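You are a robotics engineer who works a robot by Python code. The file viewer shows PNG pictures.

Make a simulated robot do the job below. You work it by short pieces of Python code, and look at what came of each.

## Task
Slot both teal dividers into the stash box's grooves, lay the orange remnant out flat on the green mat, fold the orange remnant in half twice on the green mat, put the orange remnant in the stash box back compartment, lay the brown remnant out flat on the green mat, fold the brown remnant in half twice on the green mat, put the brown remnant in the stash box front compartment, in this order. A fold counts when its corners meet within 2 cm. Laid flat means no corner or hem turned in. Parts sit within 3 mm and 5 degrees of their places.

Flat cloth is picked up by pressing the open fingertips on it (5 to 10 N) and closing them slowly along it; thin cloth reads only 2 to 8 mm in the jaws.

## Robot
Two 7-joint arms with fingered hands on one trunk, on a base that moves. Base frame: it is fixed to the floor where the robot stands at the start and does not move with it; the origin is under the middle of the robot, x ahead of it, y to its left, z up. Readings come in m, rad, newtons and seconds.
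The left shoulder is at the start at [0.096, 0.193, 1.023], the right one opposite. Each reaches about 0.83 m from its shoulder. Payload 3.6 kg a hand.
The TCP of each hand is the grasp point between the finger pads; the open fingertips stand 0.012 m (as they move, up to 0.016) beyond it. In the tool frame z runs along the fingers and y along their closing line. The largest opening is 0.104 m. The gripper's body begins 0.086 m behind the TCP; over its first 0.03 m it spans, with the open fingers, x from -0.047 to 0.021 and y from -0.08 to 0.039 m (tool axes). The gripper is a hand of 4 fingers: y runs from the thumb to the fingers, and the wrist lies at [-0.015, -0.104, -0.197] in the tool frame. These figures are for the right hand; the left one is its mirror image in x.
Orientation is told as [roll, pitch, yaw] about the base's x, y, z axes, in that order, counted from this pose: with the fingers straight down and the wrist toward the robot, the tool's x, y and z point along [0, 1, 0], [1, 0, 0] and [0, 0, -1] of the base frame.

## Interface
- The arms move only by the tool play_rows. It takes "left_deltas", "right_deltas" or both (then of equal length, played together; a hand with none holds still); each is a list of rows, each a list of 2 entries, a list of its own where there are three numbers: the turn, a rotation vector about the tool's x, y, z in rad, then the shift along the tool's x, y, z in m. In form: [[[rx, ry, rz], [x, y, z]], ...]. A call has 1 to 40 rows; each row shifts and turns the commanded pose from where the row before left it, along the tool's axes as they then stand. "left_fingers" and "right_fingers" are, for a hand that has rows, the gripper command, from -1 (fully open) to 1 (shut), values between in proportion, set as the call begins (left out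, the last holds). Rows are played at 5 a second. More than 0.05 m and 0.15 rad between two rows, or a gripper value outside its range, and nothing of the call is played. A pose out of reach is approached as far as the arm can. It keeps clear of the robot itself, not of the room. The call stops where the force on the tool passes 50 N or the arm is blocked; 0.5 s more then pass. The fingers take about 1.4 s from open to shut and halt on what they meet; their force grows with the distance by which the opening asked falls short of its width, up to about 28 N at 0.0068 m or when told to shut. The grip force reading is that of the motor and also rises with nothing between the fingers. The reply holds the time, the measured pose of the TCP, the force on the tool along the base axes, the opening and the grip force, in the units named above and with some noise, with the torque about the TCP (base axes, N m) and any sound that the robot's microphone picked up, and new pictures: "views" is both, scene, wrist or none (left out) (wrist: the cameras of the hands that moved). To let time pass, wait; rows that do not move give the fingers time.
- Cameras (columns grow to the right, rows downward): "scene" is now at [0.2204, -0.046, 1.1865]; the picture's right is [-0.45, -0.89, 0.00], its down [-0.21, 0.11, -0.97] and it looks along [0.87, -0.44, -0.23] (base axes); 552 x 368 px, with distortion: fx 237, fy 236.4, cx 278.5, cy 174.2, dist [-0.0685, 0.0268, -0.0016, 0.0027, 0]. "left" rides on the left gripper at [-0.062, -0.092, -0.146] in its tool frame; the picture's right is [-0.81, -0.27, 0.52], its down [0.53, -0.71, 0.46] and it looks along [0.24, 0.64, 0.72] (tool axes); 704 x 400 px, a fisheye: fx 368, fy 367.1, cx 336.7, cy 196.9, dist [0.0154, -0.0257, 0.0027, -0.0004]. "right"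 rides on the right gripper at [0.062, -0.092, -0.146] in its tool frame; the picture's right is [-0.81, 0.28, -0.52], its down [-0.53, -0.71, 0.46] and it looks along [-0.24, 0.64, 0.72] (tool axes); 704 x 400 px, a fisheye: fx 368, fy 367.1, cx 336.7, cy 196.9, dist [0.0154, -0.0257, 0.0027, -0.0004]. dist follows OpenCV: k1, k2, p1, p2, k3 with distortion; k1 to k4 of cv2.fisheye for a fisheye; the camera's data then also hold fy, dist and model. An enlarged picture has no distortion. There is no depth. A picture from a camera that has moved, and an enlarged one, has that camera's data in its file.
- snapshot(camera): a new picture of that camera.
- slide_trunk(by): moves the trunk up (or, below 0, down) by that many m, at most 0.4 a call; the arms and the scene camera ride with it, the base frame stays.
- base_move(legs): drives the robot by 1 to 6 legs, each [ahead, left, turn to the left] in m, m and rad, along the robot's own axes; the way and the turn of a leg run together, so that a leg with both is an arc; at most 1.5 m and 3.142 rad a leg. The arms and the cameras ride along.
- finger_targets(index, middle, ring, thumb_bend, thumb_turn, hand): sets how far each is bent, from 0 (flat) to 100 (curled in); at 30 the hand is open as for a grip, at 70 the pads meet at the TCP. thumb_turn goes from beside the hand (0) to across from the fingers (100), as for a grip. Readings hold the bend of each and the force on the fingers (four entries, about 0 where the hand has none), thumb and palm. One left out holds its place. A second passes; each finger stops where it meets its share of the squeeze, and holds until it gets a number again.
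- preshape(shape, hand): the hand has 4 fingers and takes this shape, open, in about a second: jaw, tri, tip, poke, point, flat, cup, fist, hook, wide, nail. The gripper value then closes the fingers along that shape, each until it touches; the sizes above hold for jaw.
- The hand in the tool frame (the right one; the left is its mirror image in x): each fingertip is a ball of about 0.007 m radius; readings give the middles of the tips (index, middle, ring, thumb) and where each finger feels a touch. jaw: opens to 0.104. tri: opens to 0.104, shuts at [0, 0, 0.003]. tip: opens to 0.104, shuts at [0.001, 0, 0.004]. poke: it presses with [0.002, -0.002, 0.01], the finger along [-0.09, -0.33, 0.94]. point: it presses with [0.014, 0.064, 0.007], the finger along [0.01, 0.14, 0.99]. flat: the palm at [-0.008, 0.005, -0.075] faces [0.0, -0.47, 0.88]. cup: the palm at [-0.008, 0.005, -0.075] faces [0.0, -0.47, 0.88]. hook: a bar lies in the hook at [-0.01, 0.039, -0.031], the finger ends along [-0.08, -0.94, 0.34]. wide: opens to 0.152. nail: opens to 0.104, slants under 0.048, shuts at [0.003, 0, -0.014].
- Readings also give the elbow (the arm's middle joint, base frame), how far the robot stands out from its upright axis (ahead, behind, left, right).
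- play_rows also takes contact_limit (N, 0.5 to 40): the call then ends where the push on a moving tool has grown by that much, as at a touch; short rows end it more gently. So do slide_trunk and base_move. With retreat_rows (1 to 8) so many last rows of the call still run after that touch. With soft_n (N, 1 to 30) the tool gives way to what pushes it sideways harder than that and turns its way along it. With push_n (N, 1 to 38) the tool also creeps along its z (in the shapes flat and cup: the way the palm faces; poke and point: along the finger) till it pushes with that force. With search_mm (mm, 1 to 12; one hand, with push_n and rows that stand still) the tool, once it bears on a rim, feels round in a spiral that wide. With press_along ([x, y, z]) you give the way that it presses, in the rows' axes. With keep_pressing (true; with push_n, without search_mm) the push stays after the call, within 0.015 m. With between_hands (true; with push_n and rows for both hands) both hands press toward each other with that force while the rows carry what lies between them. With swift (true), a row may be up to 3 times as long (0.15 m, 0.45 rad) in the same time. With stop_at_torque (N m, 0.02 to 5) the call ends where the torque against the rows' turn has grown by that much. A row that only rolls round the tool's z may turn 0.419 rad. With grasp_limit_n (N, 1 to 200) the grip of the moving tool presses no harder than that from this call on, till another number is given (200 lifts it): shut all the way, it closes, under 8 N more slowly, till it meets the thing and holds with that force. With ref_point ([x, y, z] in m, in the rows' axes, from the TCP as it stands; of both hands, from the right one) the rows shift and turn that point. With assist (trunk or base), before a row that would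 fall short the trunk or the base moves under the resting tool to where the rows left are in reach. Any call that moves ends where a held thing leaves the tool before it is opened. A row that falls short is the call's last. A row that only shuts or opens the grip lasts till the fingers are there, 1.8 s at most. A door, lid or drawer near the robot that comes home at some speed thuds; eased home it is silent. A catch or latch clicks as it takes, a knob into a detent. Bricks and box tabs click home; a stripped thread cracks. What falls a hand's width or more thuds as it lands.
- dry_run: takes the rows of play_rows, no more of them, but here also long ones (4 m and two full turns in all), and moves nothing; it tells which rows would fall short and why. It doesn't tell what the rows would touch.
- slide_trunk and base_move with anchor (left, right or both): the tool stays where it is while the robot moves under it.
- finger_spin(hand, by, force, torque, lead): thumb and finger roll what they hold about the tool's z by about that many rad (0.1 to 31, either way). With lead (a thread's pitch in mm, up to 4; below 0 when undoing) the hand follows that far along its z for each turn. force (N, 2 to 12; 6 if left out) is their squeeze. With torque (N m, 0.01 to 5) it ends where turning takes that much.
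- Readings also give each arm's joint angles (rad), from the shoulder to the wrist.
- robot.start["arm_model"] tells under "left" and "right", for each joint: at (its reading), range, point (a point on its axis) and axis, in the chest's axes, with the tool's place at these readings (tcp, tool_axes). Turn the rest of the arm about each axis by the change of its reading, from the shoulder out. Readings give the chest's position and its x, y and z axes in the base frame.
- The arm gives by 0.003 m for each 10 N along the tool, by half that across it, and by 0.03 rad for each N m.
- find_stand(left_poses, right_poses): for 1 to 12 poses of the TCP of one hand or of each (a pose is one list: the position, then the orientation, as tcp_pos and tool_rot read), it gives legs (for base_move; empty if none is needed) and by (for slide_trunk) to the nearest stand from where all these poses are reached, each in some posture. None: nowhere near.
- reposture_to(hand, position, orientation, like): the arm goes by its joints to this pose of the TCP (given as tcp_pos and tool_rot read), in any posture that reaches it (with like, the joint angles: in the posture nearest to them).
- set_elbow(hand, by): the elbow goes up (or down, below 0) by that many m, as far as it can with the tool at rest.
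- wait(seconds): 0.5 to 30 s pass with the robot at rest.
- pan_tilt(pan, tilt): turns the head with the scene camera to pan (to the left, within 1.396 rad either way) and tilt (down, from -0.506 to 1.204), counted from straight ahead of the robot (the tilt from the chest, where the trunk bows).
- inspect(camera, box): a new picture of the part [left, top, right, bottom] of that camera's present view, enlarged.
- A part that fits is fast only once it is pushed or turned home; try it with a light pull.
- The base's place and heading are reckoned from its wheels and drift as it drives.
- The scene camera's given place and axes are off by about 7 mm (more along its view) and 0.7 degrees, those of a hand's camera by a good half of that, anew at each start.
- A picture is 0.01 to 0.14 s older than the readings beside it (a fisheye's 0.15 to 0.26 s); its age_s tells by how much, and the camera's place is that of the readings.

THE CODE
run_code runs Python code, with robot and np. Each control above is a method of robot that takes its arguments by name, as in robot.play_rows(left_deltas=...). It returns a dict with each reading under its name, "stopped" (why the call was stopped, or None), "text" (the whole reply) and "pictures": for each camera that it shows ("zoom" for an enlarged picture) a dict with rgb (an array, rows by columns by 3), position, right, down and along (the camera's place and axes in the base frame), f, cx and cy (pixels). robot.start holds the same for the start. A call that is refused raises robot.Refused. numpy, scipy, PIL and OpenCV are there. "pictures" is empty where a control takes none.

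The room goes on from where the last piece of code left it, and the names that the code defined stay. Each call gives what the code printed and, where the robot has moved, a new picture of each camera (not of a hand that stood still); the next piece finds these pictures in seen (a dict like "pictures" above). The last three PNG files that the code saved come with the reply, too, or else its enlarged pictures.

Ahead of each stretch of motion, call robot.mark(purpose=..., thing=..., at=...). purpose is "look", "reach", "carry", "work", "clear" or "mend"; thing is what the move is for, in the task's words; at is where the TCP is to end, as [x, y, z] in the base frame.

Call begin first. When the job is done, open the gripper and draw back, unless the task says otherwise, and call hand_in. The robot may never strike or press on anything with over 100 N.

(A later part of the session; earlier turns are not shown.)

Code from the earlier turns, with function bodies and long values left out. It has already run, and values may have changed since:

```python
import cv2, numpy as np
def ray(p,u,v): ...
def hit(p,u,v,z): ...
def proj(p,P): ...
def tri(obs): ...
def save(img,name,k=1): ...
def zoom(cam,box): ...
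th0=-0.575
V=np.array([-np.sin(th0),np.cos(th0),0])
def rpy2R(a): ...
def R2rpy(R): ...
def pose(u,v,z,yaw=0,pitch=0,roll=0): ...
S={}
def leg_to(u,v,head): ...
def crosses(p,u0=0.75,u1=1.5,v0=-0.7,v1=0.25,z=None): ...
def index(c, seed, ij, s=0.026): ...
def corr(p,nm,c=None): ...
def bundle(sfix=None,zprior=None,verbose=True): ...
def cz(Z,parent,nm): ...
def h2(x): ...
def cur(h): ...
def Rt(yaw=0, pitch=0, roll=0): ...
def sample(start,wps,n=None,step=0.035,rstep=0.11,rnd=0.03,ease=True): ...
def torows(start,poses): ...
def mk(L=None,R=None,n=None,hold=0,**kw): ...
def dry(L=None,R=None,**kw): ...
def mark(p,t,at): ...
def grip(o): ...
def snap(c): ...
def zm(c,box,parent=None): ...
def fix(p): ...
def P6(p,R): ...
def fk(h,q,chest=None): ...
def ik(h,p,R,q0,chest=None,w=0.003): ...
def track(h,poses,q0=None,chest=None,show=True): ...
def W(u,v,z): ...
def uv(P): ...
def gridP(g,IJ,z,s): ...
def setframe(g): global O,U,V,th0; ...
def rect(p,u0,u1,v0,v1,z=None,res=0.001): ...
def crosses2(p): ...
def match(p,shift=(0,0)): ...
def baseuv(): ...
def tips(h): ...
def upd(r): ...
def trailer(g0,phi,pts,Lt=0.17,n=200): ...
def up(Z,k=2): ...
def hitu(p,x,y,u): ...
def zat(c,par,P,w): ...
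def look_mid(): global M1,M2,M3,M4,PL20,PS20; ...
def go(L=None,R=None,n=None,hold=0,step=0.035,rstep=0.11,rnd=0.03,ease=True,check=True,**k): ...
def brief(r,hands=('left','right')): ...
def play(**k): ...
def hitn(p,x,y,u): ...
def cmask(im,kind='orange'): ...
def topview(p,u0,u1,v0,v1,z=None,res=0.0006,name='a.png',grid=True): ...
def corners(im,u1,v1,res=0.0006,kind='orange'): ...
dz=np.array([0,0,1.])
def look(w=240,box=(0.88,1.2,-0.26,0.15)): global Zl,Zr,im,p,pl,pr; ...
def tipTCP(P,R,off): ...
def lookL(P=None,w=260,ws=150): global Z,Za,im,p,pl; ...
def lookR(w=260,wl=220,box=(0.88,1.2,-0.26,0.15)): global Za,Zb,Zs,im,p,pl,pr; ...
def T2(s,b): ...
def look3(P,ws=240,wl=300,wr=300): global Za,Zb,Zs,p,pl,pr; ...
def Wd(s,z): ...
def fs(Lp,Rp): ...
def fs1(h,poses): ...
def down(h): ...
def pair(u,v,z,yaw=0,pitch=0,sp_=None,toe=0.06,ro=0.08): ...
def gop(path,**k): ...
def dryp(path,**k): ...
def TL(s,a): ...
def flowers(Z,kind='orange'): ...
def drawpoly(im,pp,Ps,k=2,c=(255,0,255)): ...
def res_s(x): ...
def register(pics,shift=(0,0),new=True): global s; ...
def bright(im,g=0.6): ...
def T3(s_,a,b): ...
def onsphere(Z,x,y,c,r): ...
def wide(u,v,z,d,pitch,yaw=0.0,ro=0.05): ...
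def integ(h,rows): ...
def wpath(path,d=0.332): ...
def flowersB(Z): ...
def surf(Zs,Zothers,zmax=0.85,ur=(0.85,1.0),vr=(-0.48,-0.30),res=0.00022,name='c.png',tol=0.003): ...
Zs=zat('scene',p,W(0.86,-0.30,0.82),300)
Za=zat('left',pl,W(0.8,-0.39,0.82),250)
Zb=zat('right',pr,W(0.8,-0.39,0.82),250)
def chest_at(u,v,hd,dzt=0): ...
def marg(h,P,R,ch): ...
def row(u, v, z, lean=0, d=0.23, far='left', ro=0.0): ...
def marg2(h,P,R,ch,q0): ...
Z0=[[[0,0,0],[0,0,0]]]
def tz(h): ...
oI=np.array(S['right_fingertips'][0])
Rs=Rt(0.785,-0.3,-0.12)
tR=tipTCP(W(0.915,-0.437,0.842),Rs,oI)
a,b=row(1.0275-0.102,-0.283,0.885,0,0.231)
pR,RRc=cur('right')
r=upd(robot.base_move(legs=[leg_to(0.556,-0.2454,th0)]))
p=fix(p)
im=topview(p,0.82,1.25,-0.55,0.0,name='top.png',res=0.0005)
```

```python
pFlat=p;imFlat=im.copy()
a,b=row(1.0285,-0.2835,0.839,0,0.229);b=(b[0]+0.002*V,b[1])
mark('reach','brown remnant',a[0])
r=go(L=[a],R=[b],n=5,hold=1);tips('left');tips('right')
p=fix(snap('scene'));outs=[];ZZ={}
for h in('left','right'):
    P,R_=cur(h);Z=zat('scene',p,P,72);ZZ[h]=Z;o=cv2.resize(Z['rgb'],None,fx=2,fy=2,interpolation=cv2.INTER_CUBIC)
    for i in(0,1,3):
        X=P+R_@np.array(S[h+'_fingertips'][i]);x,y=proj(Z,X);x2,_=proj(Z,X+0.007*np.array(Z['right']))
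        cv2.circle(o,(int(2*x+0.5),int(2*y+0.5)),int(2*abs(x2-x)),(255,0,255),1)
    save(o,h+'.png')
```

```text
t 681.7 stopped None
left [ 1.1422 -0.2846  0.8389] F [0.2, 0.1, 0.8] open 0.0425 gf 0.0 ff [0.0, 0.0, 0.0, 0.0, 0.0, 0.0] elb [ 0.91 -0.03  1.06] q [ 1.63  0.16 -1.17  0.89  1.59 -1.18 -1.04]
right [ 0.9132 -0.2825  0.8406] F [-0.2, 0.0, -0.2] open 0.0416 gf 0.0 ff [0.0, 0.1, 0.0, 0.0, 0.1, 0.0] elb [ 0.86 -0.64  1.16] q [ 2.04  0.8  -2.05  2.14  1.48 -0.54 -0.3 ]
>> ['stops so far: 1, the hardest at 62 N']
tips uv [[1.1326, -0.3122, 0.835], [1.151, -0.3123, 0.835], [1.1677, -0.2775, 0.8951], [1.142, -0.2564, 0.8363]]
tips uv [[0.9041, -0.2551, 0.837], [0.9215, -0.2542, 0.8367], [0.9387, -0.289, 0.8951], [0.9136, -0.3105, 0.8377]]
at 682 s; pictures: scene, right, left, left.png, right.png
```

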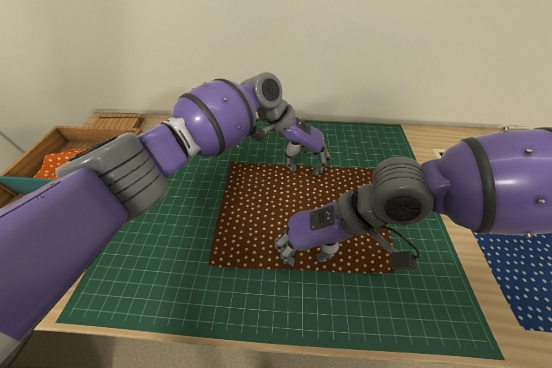

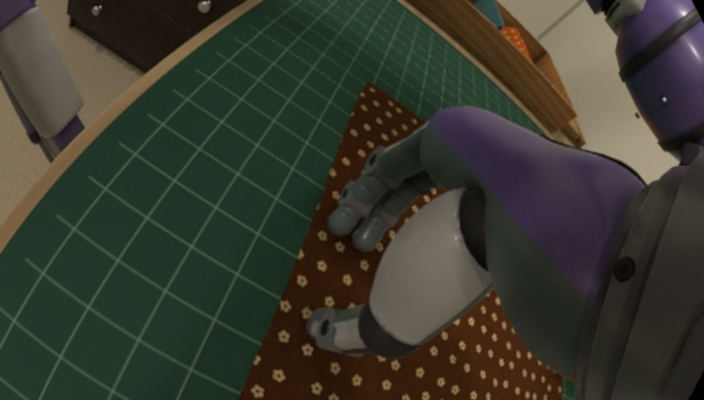

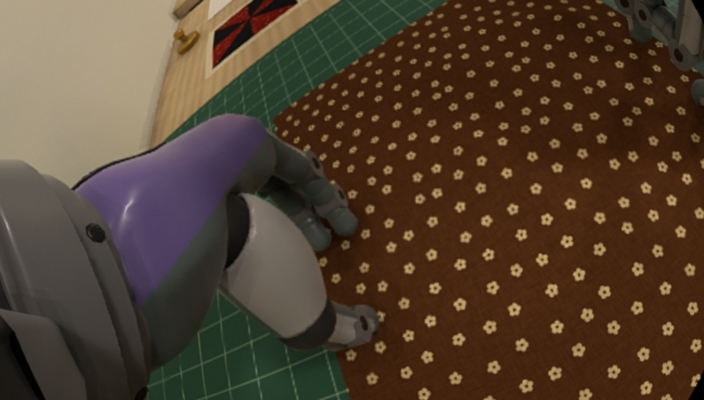

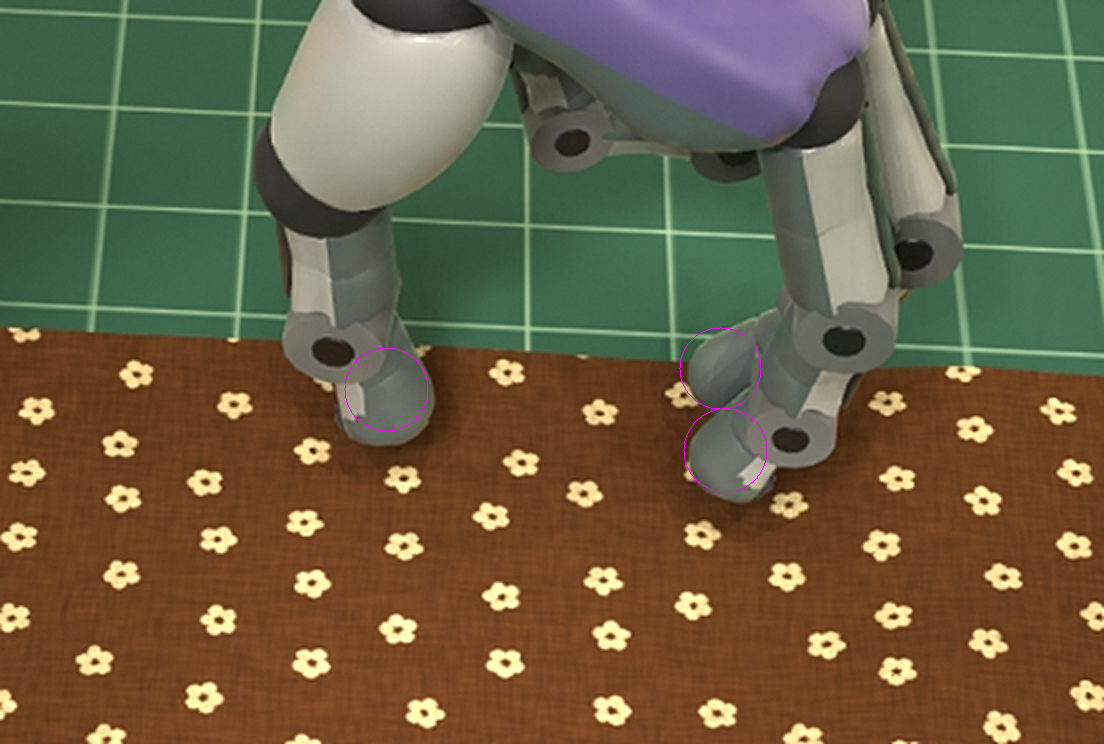

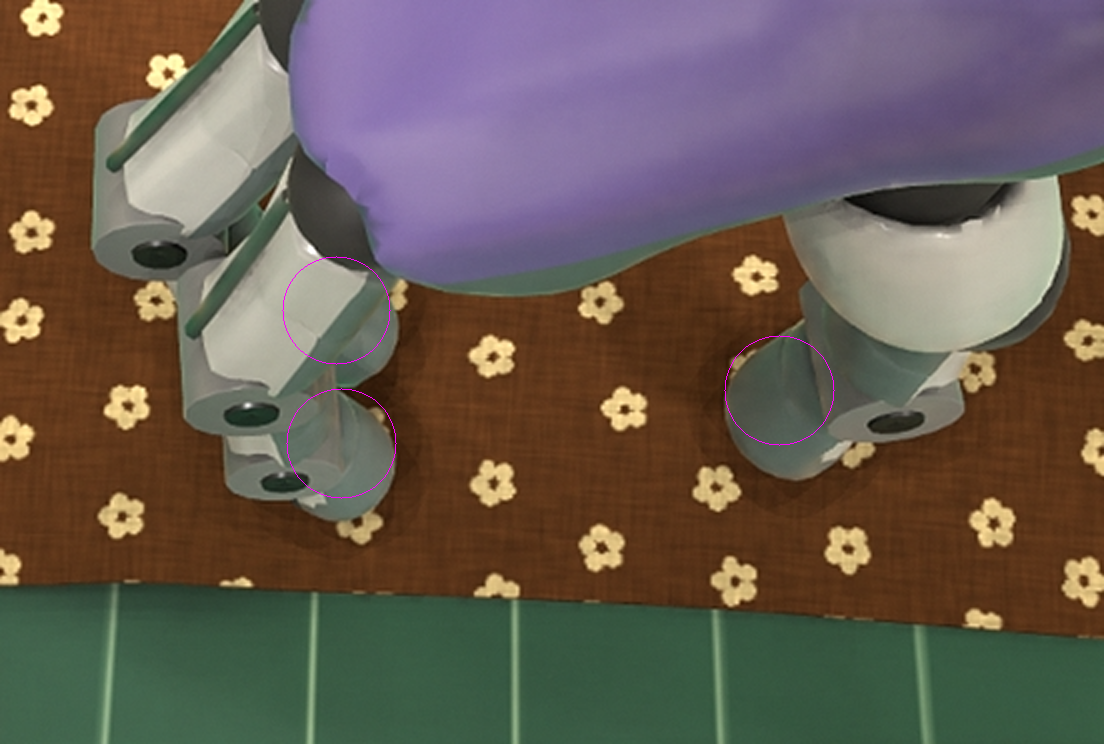

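```python
pL,RLc=cur('left');pR,RRc=cur('right')
a,b=row(1.0285,-0.2832,0.8335,0,0.229);b=(b[0]-0.0006*V,b[1])
mark('work','brown remnant',a[0])
r=go(L=[a],R=[b],n=3,contact_limit=3)
r=play(left_deltas=Z0*6,right_deltas=Z0*6,push_n=7);tips('left');tips('right')
pre={h:[uv(cur(h)[0]+cur(h)[1]@np.array(t)) for t in S[h+'_fingertips']] for h in('left','right')}
r=play(left_deltas=Z0*13,right_deltas=Z0*13,push_n=7,left_fingers=1,right_fingers=1,grasp_limit_n=7);tips('left');tips('right')
pl=snap('left');Za=zat('left',pl,cur('left')[0],200);pr=snap('right');Zb=zat('right',pr,cur('right')[0],200);save(np.hstack([Za['rgb'],Zb['rgb']]),'a.png')
p=fix(snap('scene'));im=topview(p,0.82,1.25,-0.55,0.0,name='top.png',res=0.0005)
```

```text
t 682.8 stopped None
left [ 1.1429 -0.2833  0.833 ] F [1.6, 0.0, -0.6] open 0.0425 gf 0.1 ff [0.1, 0.0, 0.1, 0.0, 0.1, 0.0] elb [ 0.91 -0.03  1.05] q [ 1.63  0.15 -1.17  0.86  1.59 -1.18 -1.06]
right [ 0.9134 -0.2826  0.8314] F [-0.3, -0.4, 0.4] open 0.0414 gf 0.1 ff [0.0, 0.0, 0.1, 0.1, 0.0, 0.1] elb [ 0.86 -0.64  1.15] q [ 2.02  0.79 -2.06  2.14  1.44 -0.53 -0.28]
>> ['stops so far: 1, the hardest at 62 N']
t 684.5 stopped None
left [ 1.1422 -0.2834  0.8322] F [-0.4, 1.5, 6.4] open 0.0429 gf 0.2 ff [0.0, 0.0, 0.0, 0.1, 0.0, 0.0] elb [ 0.91 -0.03  1.06] q [ 1.62  0.15 -1.16  0.86  1.59 -1.18 -1.07]
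right [ 0.9141 -0.2806  0.8332] F [-0.5, 0.6, 7.8] open 0.0409 gf 0.1 ff [0.0, 0.1, 0.0, 0.0, 0.1, 0.0] elb [ 0.86 -0.64  1.15] q [ 2.02  0.79 -2.05  2.13  1.43 -0.53 -0.27]
>> ['stops so far: 1, the hardest at 62 N']
tips uv [[1.1344, -0.3102, 0.828], [1.1502, -0.3111, 0.8286], [1.1677, -0.2766, 0.8884], [1.1422, -0.2552, 0.8296]]
tips uv [[0.9069, -0.2526, 0.8283], [0.9231, -0.252, 0.8295], [0.9388, -0.2868, 0.8881], [0.9145, -0.3086, 0.8305]]
t 687.7 stopped None
left [ 1.1422 -0.2836  0.8327] F [-0.5, 0.8, 7.4] open 0.0 gf 7.3 ff [0.0, 0.0, 0.1, 0.0, 1.4, 0.0] elb [ 0.91 -0.03  1.06] q [ 1.63  0.15 -1.17  0.86  1.59 -1.18 -1.06]
right [ 0.9143 -0.28    0.8336] F [-0.4, -0.3, 7.3] open 0.0 gf 7.1 ff [0.1, 0.0, 0.0, 0.0, 0.1, 0.0] elb [ 0.86 -0.64  1.15] q [ 2.02  0.79 -2.05  2.13  1.43 -0.53 -0.27]
>> ['stops so far: 1, the hardest at 62 N']
tips uv [[1.1336, -0.2839, 0.8278], [1.1509, -0.2869, 0.8298], [1.1672, -0.2798, 0.8969], [1.1418, -0.2723, 0.8288]]
touch [None, None, None, [1.1393, -0.2664, 0.8198]]
tips uv [[0.9066, -0.2768, 0.8304], [0.9234, -0.2756, 0.8288], [0.9375, -0.2857, 0.8975], [0.9147, -0.2899, 0.8303]]
at 688 s; pictures: scene, right, left, a.png, top.png
```

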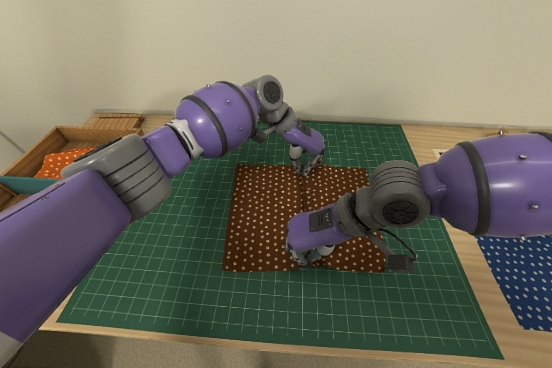

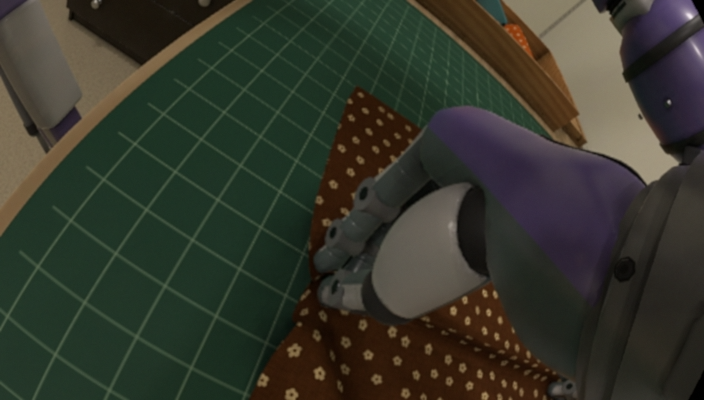

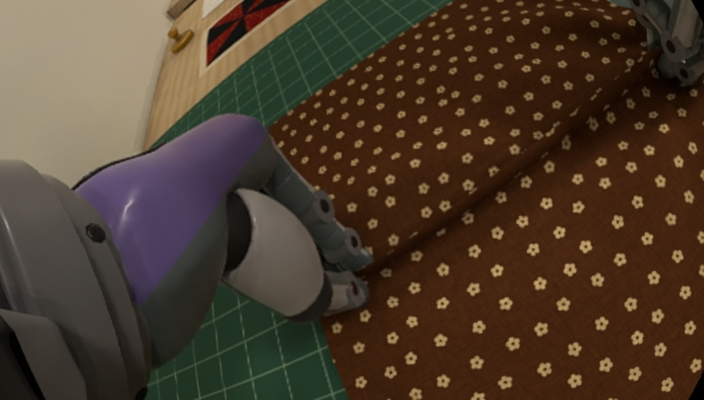

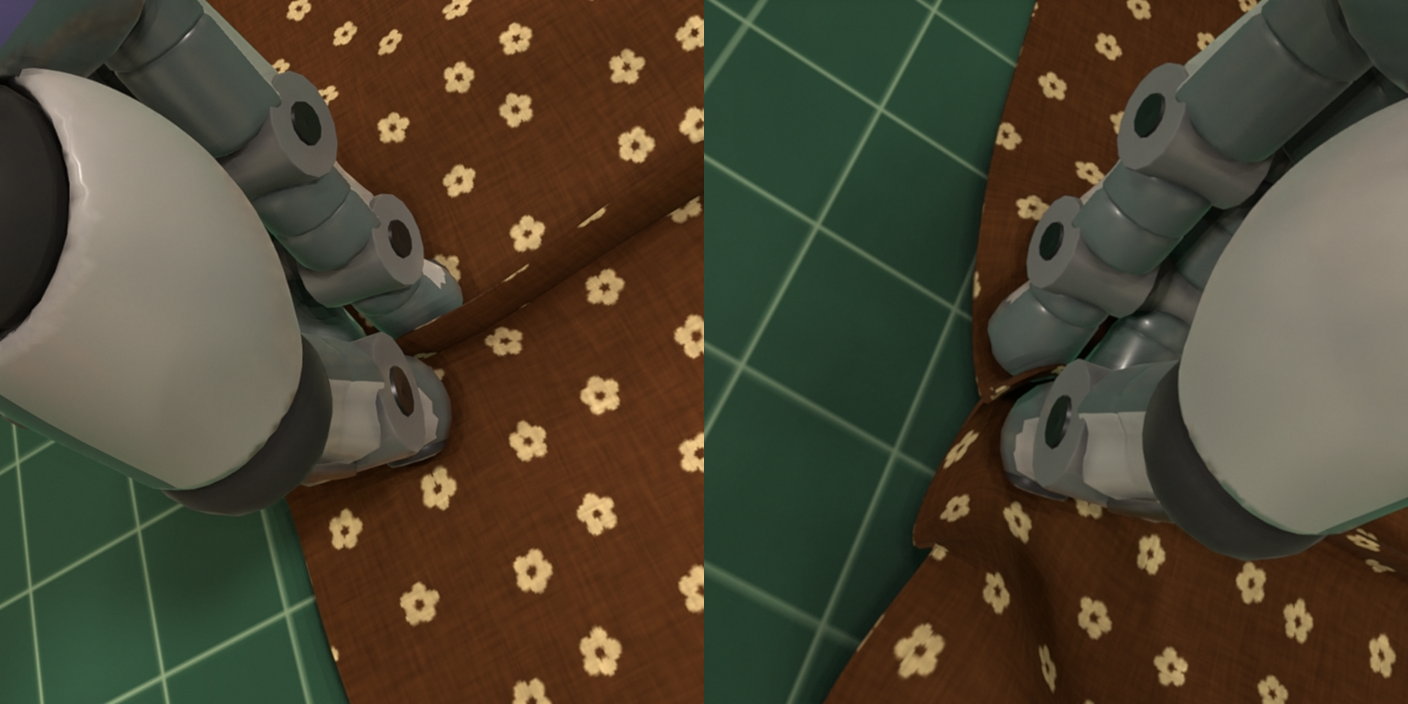

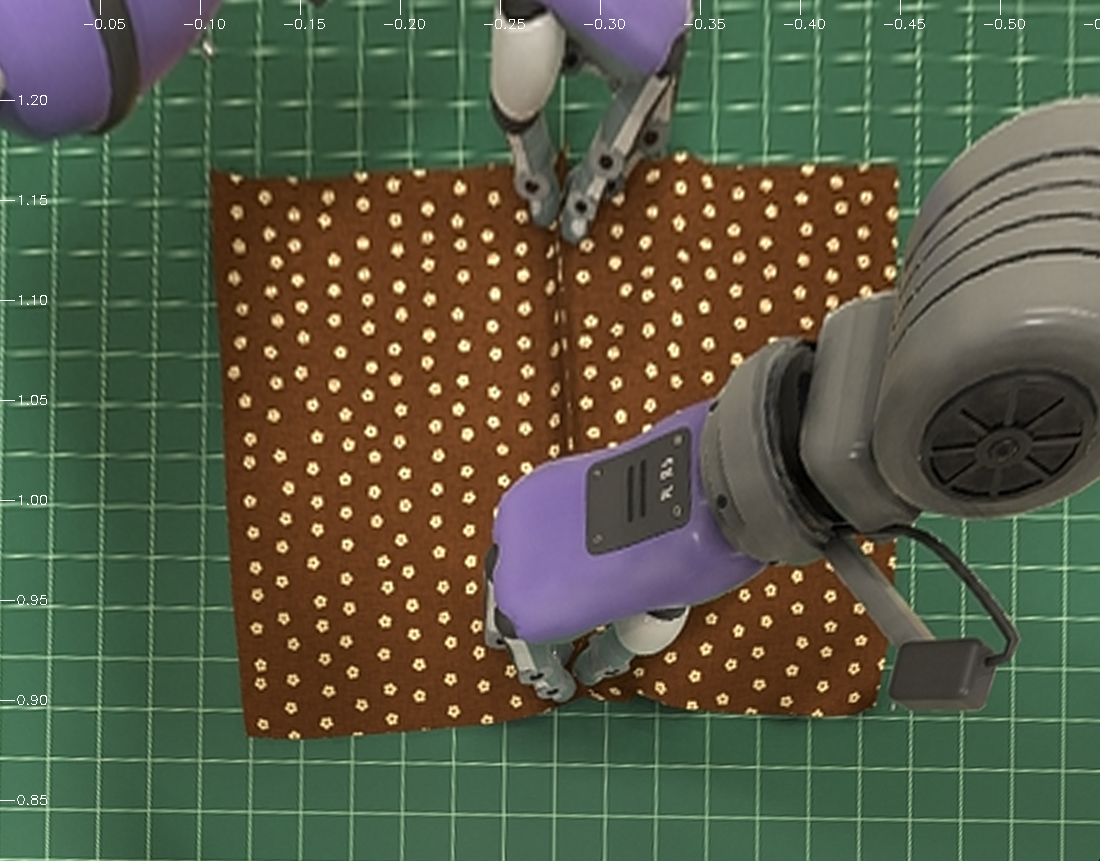

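```python
def rowp(path,d=0.229,u=1.0285):
    P=[row(u,v,z,ln,d) for v,z,ln in path];return [a for a,b in P],[b for a,b in P]
up=[(-0.282,0.93,0),(-0.31,0.99,0),(-0.36,1.035,0)]
dn=[(-0.335,1.008,-0.1),(-0.28,0.975,-0.2),(-0.21,0.92,-0.35),(-0.15,0.868,-0.45),(-0.11,0.85,-0.5),(-0.07,0.846,-0.5)]
L,R=rowp(up+dn);print(robot.dry_run(**mk(L,R,step=0.04))['text'][:400])
mark('work','brown remnant',W(1.143,-0.36,1.035))
pL,RLc=cur('left');pR,RRc=cur('right')
r=go(L=[(pL+0.012*dz,RLc)],R=[(pR+0.012*dz,RRc)],n=4,contact_limit=15,grasp_limit_n=10)
if not r['stopped']:
    L,R=rowp(up);r=go(L,R,step=0.02,hold=2,grasp_limit_n=14,rnd=0.02)
look3(W(1.0285,-0.36,0.93),ws=300,wl=380,wr=380)
```

```text
every row is in reach
left fingertips at the last pose, as now bent (base frame): [[0.916, -0.669, 0.839], [0.931, -0.68, 0.84], [0.965, -0.655, 0.896], [0.93, -0.664, 0.833]]
right fingertips at the last pose, as now bent (base frame): [[0.723, -0.548, 0.837], [0.738, -0.556, 0.836], [0.765, -0.545, 0.9], [0.724, -0.562, 0.843]]
t 688.9 stopped None
left [ 1.1424 -0.2831  0.8421] F [0.4, -0.7, -0.2] open 0.0 gf 10.0 ff [0.0, 0.1, 0.0, 0.0, 0.0, 0.0] elb [ 0.91 -0.03  1.06] q [ 1.64  0.16 -1.16  0.89  1.58 -1.2  -1.04]
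right [ 0.9146 -0.2838  0.8416] F [0.5, 0.3, -0.1] open 0.0 gf 10.2 ff [0.1, 0.0, 0.0, 0.0, 0.1, 0.0] elb [ 0.86 -0.64  1.16] q [ 2.04  0.8  -2.04  2.15  1.45 -0.55 -0.28]
>> ['stops so far: 1, the hardest at 62 N']
t 692.3 stopped None
left [ 1.1425 -0.3587  1.0338] F [-0.8, -0.1, -0.7] open 0.0 gf 13.5 ff [0.0, 0.1, 0.0, 0.0, 0.0, 0.0] elb [ 0.94 -0.08  1.16] q [ 1.97 -0.02 -1.09  0.8   1.63 -1.39 -0.8 ]
right [ 0.9141 -0.3597  1.0352] F [0.7, -0.2, 1.0] open 0.0 gf 14.1 ff [0.0, 0.1, 0.1, 0.0, 0.0, 0.1] elb [ 0.77 -0.71  1.22] q [ 2.38  1.14 -1.74  2.25  2.09 -1.02 -0.56]
>> ['stops so far: 1, the hardest at 62 N']
at 694 s; pictures: scene, right, left, a.png, b.png
```

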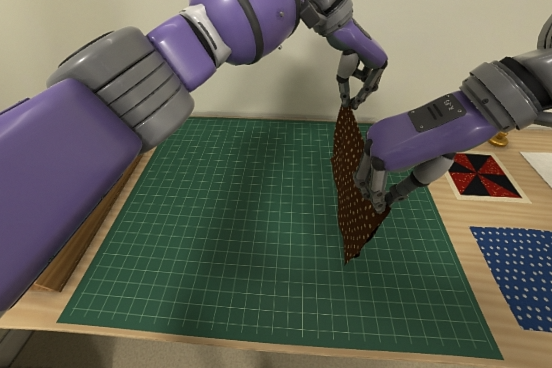

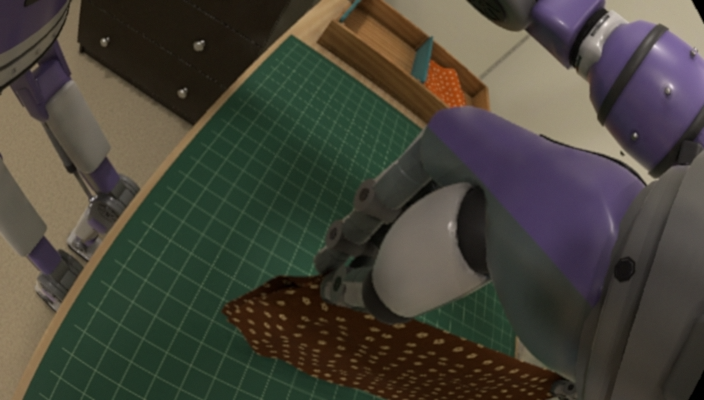

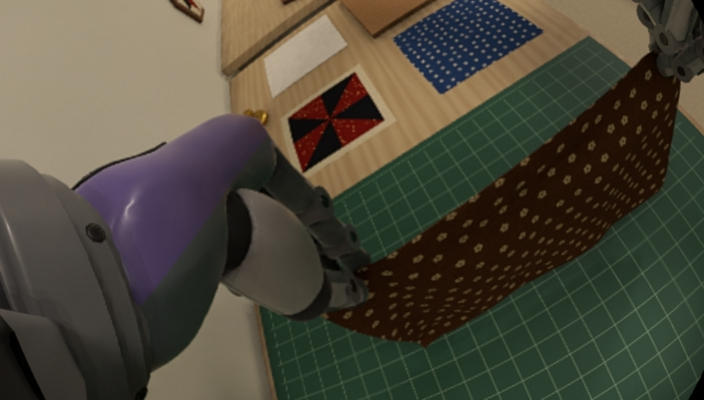

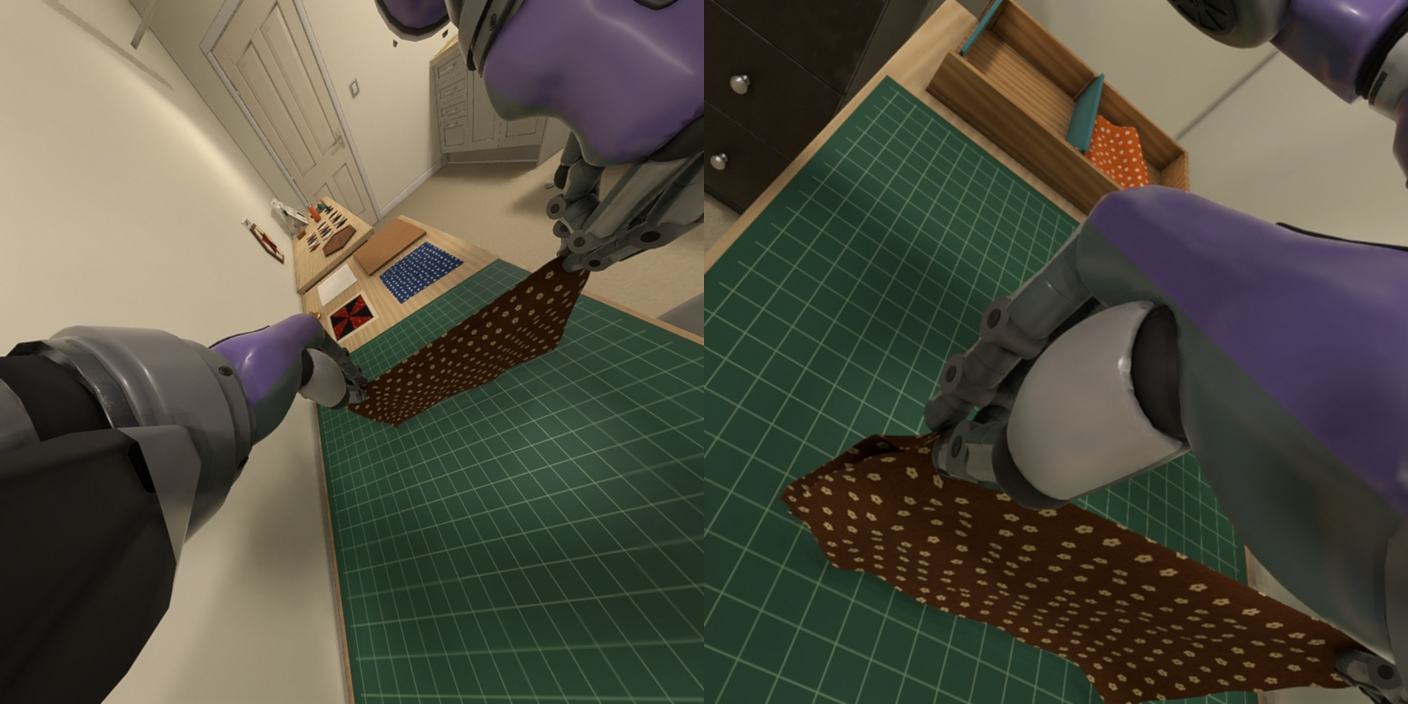

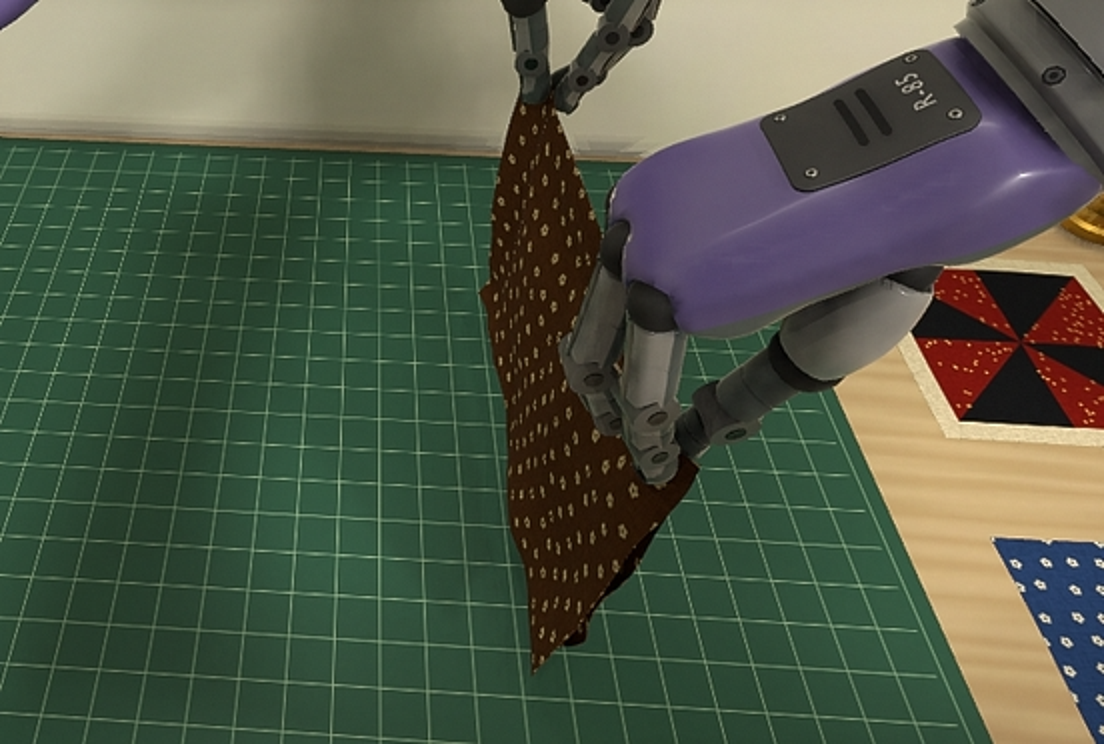

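```python
print('NL',TL((533,673),(563,343)),'FL',TL((481,290),(398,427)))
print('NR?',T2((583,643),(835-704,566)))
Z=zat('right',pr,W(0.90,-0.36,0.86),130);save(bright(Z['rgb']),'a.png')
Z=zat('scene',p,W(0.90,-0.36,0.88),70);save(bright(Z['rgb']),'b.png',2)
```

```text
NL (array([ 0.8851, -0.3436,  0.8756]), [0.0027, 0.0027]) FL (array([ 1.1563, -0.3433,  0.8609]), [0.006, 0.006])
NR? (array([ 0.9305, -0.3798,  0.8493]), [0.0175, 0.0175])
at 698 s; pictures: a.png, b.png
```

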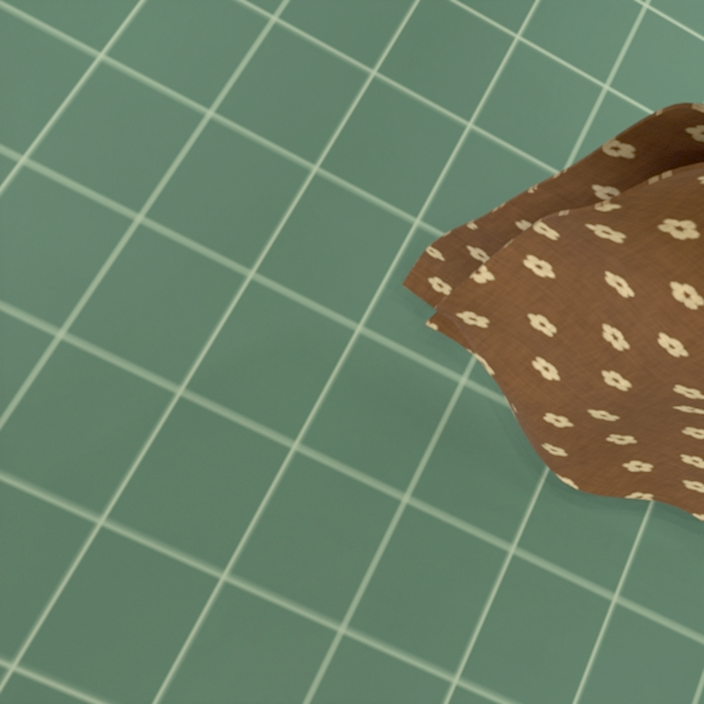

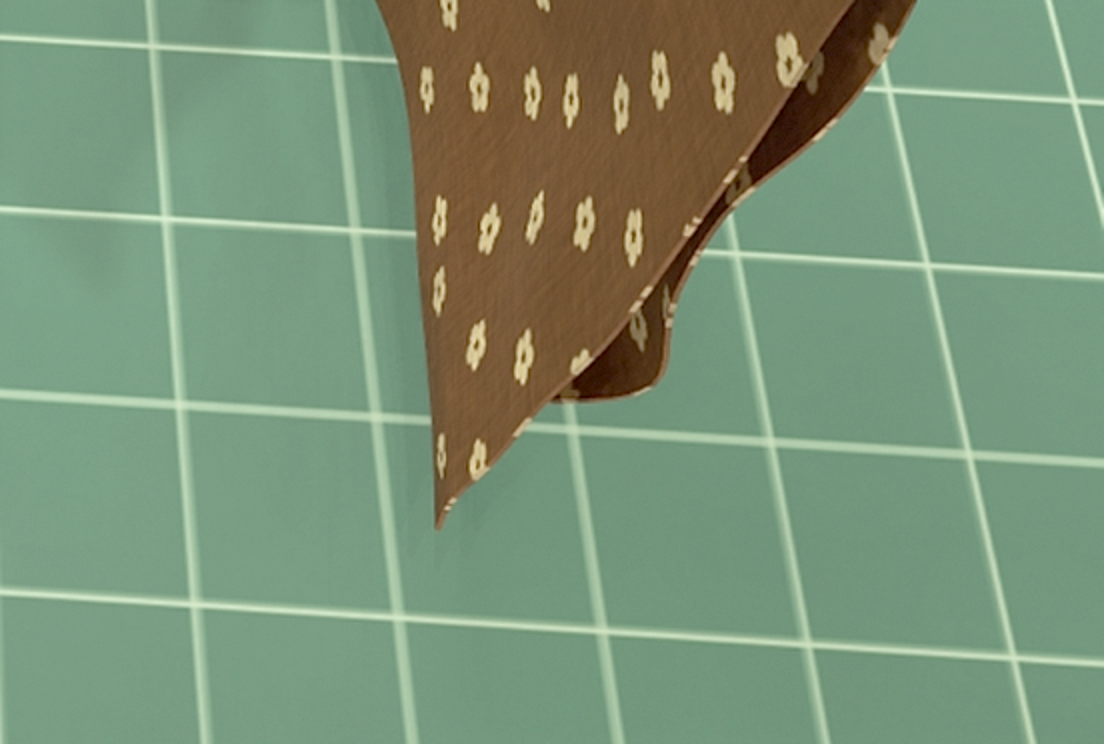

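```python
dn=[(-0.348,1.003,-0.08),(-0.285,0.978,-0.2),(-0.22,0.925,-0.35),(-0.165,0.872,-0.45),(-0.125,0.852,-0.5),(-0.085,0.847,-0.5)]
L,R=rowp(dn,d=0.2295)
mark('work','brown remnant',L[-1][0])
r=go(L,R,step=0.018,rnd=0.015,hold=1);tips('left');tips('right')
p=fix(snap('scene'));im=topview(p,0.82,1.25,-0.40,0.02,name='top.png',res=0.0004,z=0.824)
```

```text
t 703.3 stopped None
left [ 1.1433 -0.0856  0.846 ] F [-1.1, 1.0, 0.1] open 0.0 gf 13.8 ff [0.0, 0.0, 0.0, 0.0, 0.0, 0.1] elb [0.88 0.06 1.04] q [ 1.49  0.44 -0.76  0.54  2.01 -1.54 -1.75]
right [ 0.9139 -0.0856  0.8458] F [1.8, -0.1, -0.2] open 0.0 gf 14.4 ff [0.0, 0.0, 0.0, 0.0, 0.0, 0.0] elb [ 0.93 -0.36  1.15] q [ 2.01 -0.16 -1.87  1.5   1.54 -1.13  0.1 ]
>> ['stops so far: 1, the hardest at 62 N']
tips uv [[1.1355, -0.0895, 0.8438], [1.1513, -0.091, 0.8433], [1.1678, -0.0511, 0.9013], [1.1427, -0.0773, 0.8366]]
tips uv [[0.9064, -0.0858, 0.8414], [0.9222, -0.0853, 0.8403], [0.9387, -0.0565, 0.9059], [0.9149, -0.0949, 0.8466]]
at 703 s; pictures: scene, right, left, top.png
```

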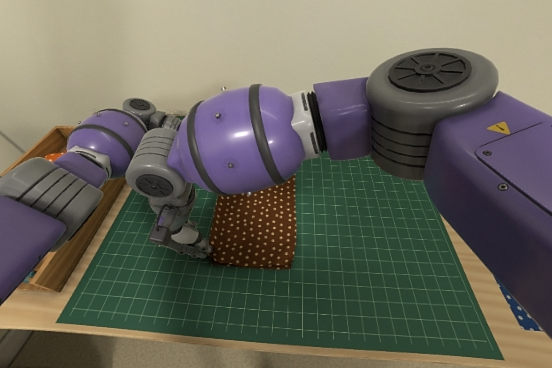

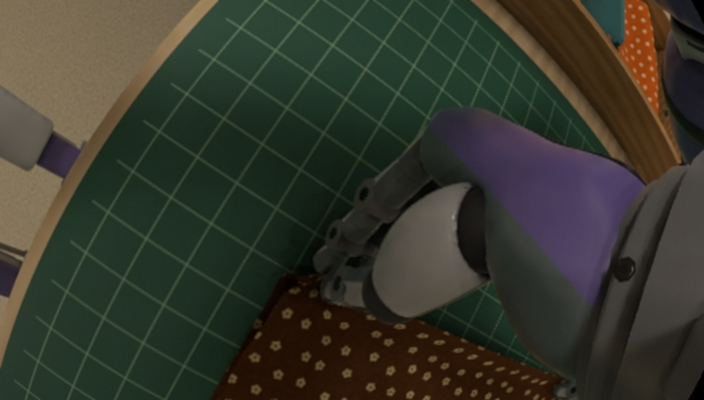

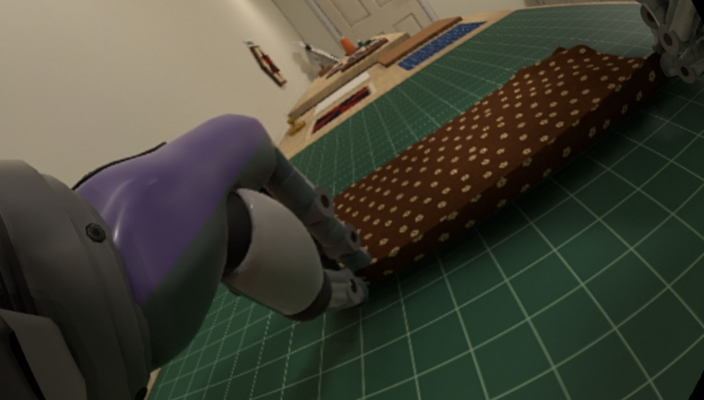

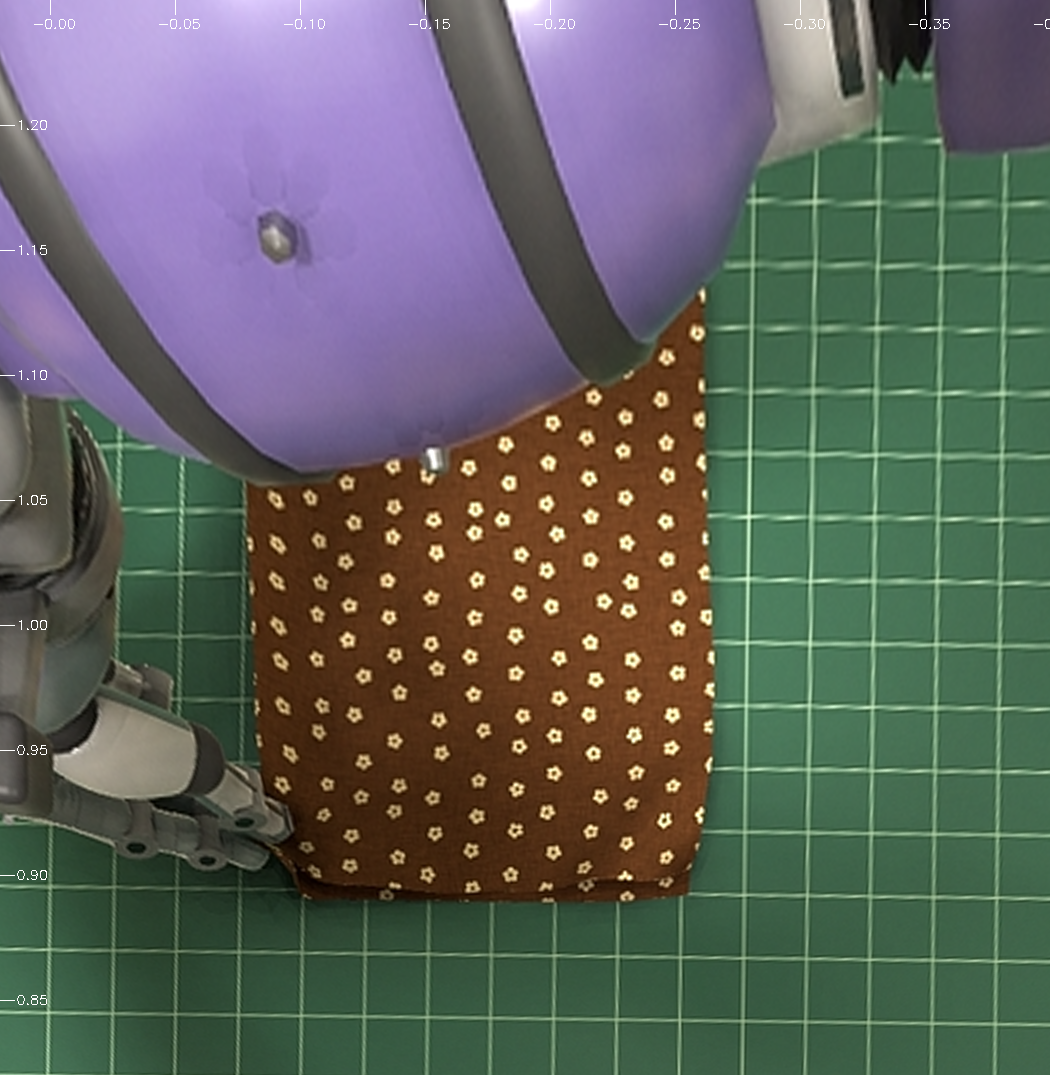

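```python
pl=snap('left');pr=snap('right')
Za=zat('left',pl,W(0.90,-0.255,0.825),90);Za2=zat('left',pl,W(1.15,-0.255,0.825),130)
save(np.hstack([bright(Za['rgb']),bright(Za2['rgb'])]),'a.png')
Zs=zat('scene',p,W(0.91,-0.23,0.825),70);save(Zs['rgb'],'b.png',2)
```

```text
at 703 s; pictures: a.png, b.png
```

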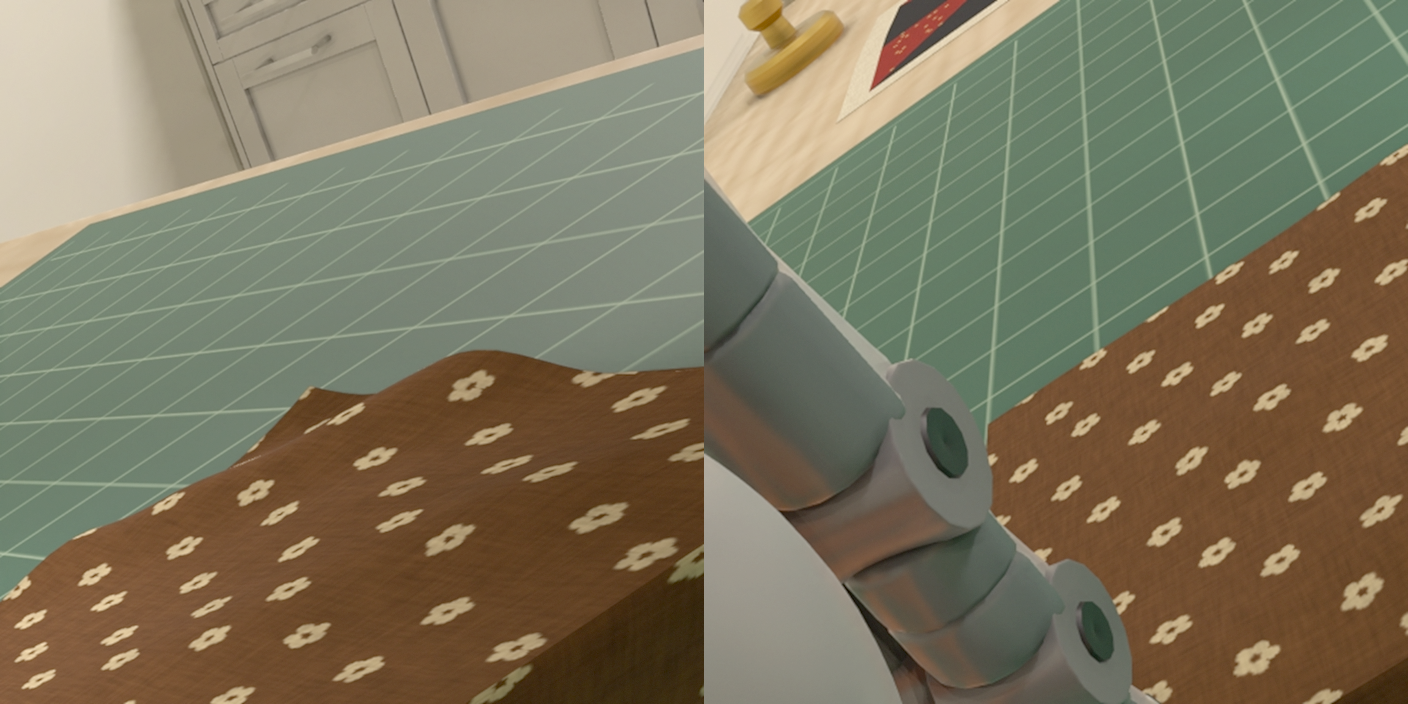

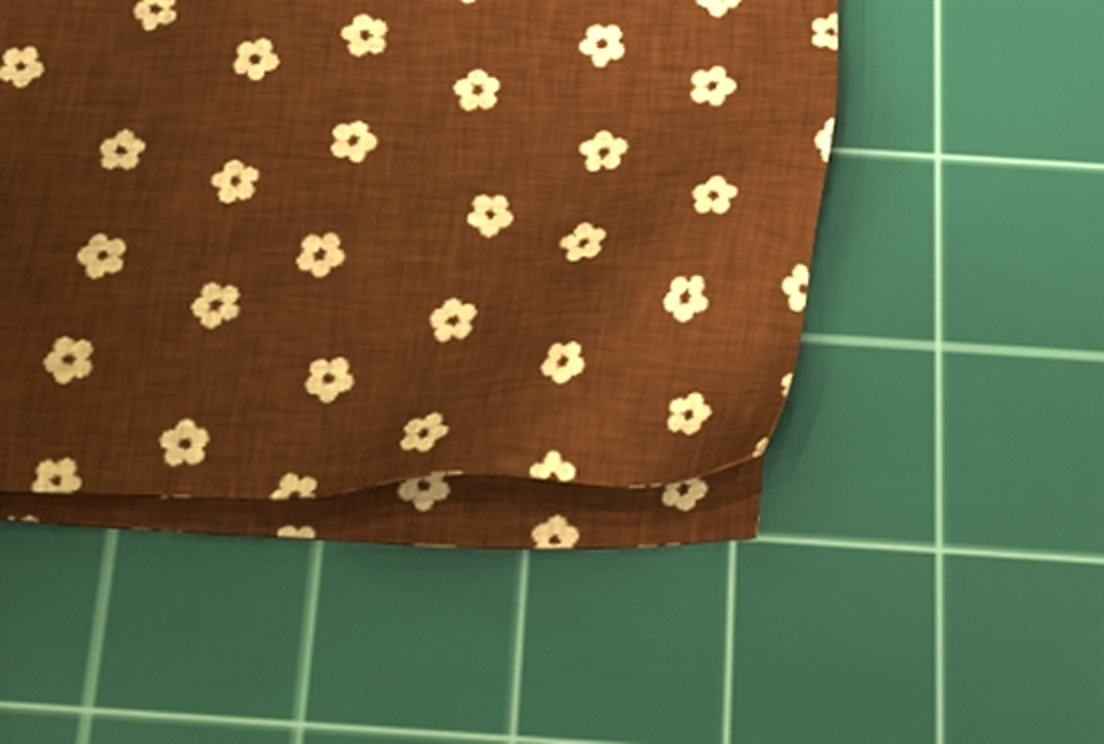

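```python
pL,RLc=cur('left');pR,RRc=cur('right')
mark('clear','brown remnant',pL-0.03*RLc[:,2])
r=play(left_deltas=Z0*3,right_deltas=Z0*3,left_fingers=grip(0.016),right_fingers=grip(0.016));tips('left');tips('right')
r=go(L=[(pL-0.03*RLc[:,2]+0.004*V,RLc)],R=[(pR-0.03*RRc[:,2]+0.004*V,RRc)],n=4)
hL=(W(1.04,-0.06,0.91),Rt(-0.15,0,-0.08));hR=(W(1.04,-0.29,0.91),Rt(0.15,0,0.08))
L=[(W(1.12,-0.05,0.915),Rt(-1.2,0.3,0)),(W(1.07,-0.04,0.92),Rt(-0.6,0.1,-0.04)),hL]
R=[(W(0.92,-0.13,0.925),Rt(1.3,-0.3,0)),(W(0.97,-0.24,0.925),Rt(0.7,-0.1,0.04)),hR]
mark('reach','brown remnant',hL[0])
r=go(L,R,left_fingers=grip(0.066),right_fingers=grip(0.066))
p=fix(snap('scene'));im=topview(p,0.82,1.25,-0.40,0.02,name='top.png',res=0.0004,z=0.824)
```

```text
t 704.7 stopped None
left [ 1.1435 -0.086   0.8461] F [1.0, -0.5, -0.4] open 0.0156 gf 0.1 ff [0.1, 0.1, 0.0, 0.1, 0.1, 0.0] elb [0.88 0.07 1.04] q [ 1.49  0.44 -0.76  0.54  2.01 -1.54 -1.75]
right [ 0.9134 -0.0856  0.8458] F [0.6, -0.4, -1.0] open 0.0161 gf 0.1 ff [0.0, 0.1, 0.0, 0.0, 0.1, 0.1] elb [ 0.93 -0.35  1.15] q [ 2.02 -0.16 -1.87  1.49  1.54 -1.13  0.1 ]
>> ['stops so far: 1, the hardest at 62 N']
tips uv [[1.1335, -0.1019, 0.8496], [1.1524, -0.1011, 0.8502], [1.167, -0.0533, 0.891], [1.1428, -0.0738, 0.8355]]
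tips uv [[0.9039, -0.0742, 0.8345], [0.923, -0.0732, 0.8339], [0.9383, -0.065, 0.8967], [0.9134, -0.1016, 0.8518]]
t 706.0 stopped None
left [ 1.1441 -0.066   0.872 ] F [0.1, 0.1, -0.1] open 0.0156 gf 0.1 ff [0.0, 0.0, 0.0, 0.1, 0.1, 0.0] elb [0.87 0.08 1.04] q [ 1.51  0.5  -0.74  0.62  2.02 -1.57 -1.69]
right [ 0.9147 -0.0665  0.8723] F [0.4, -0.2, 0.5] open 0.0161 gf 0.2 ff [0.0, 0.1, 0.0, 0.0, 0.0, 0.0] elb [ 0.92 -0.35  1.14] q [ 1.96 -0.18 -1.73  1.45  1.48 -1.27  0.08]
>> ['stops so far: 1, the hardest at 62 N']
t 710.1 stopped None
left [ 1.0396 -0.0614  0.9113] F [0.0, 0.4, -0.2] open 0.0672 gf 0.2 ff [0.0, 0.0, 0.1, 0.0, 0.0, 0.0] elb [0.76 0.2  1.06] q [ 1.25  1.04 -0.88  2.19  0.81 -1.27  0.89]
right [ 1.0405 -0.2903  0.9089] F [0.7, -0.4, -0.6] open 0.0658 gf 0.1 ff [0.0, 0.0, 0.0, 0.1, 0.0, 0.1] elb [ 0.86 -0.62  1.09] q [ 1.7   0.71 -1.42  2.14  0.71 -1.37  1.32]
>> ['stops so far: 1, the hardest at 62 N']
at 710 s; pictures: scene, right, left, top.png
```

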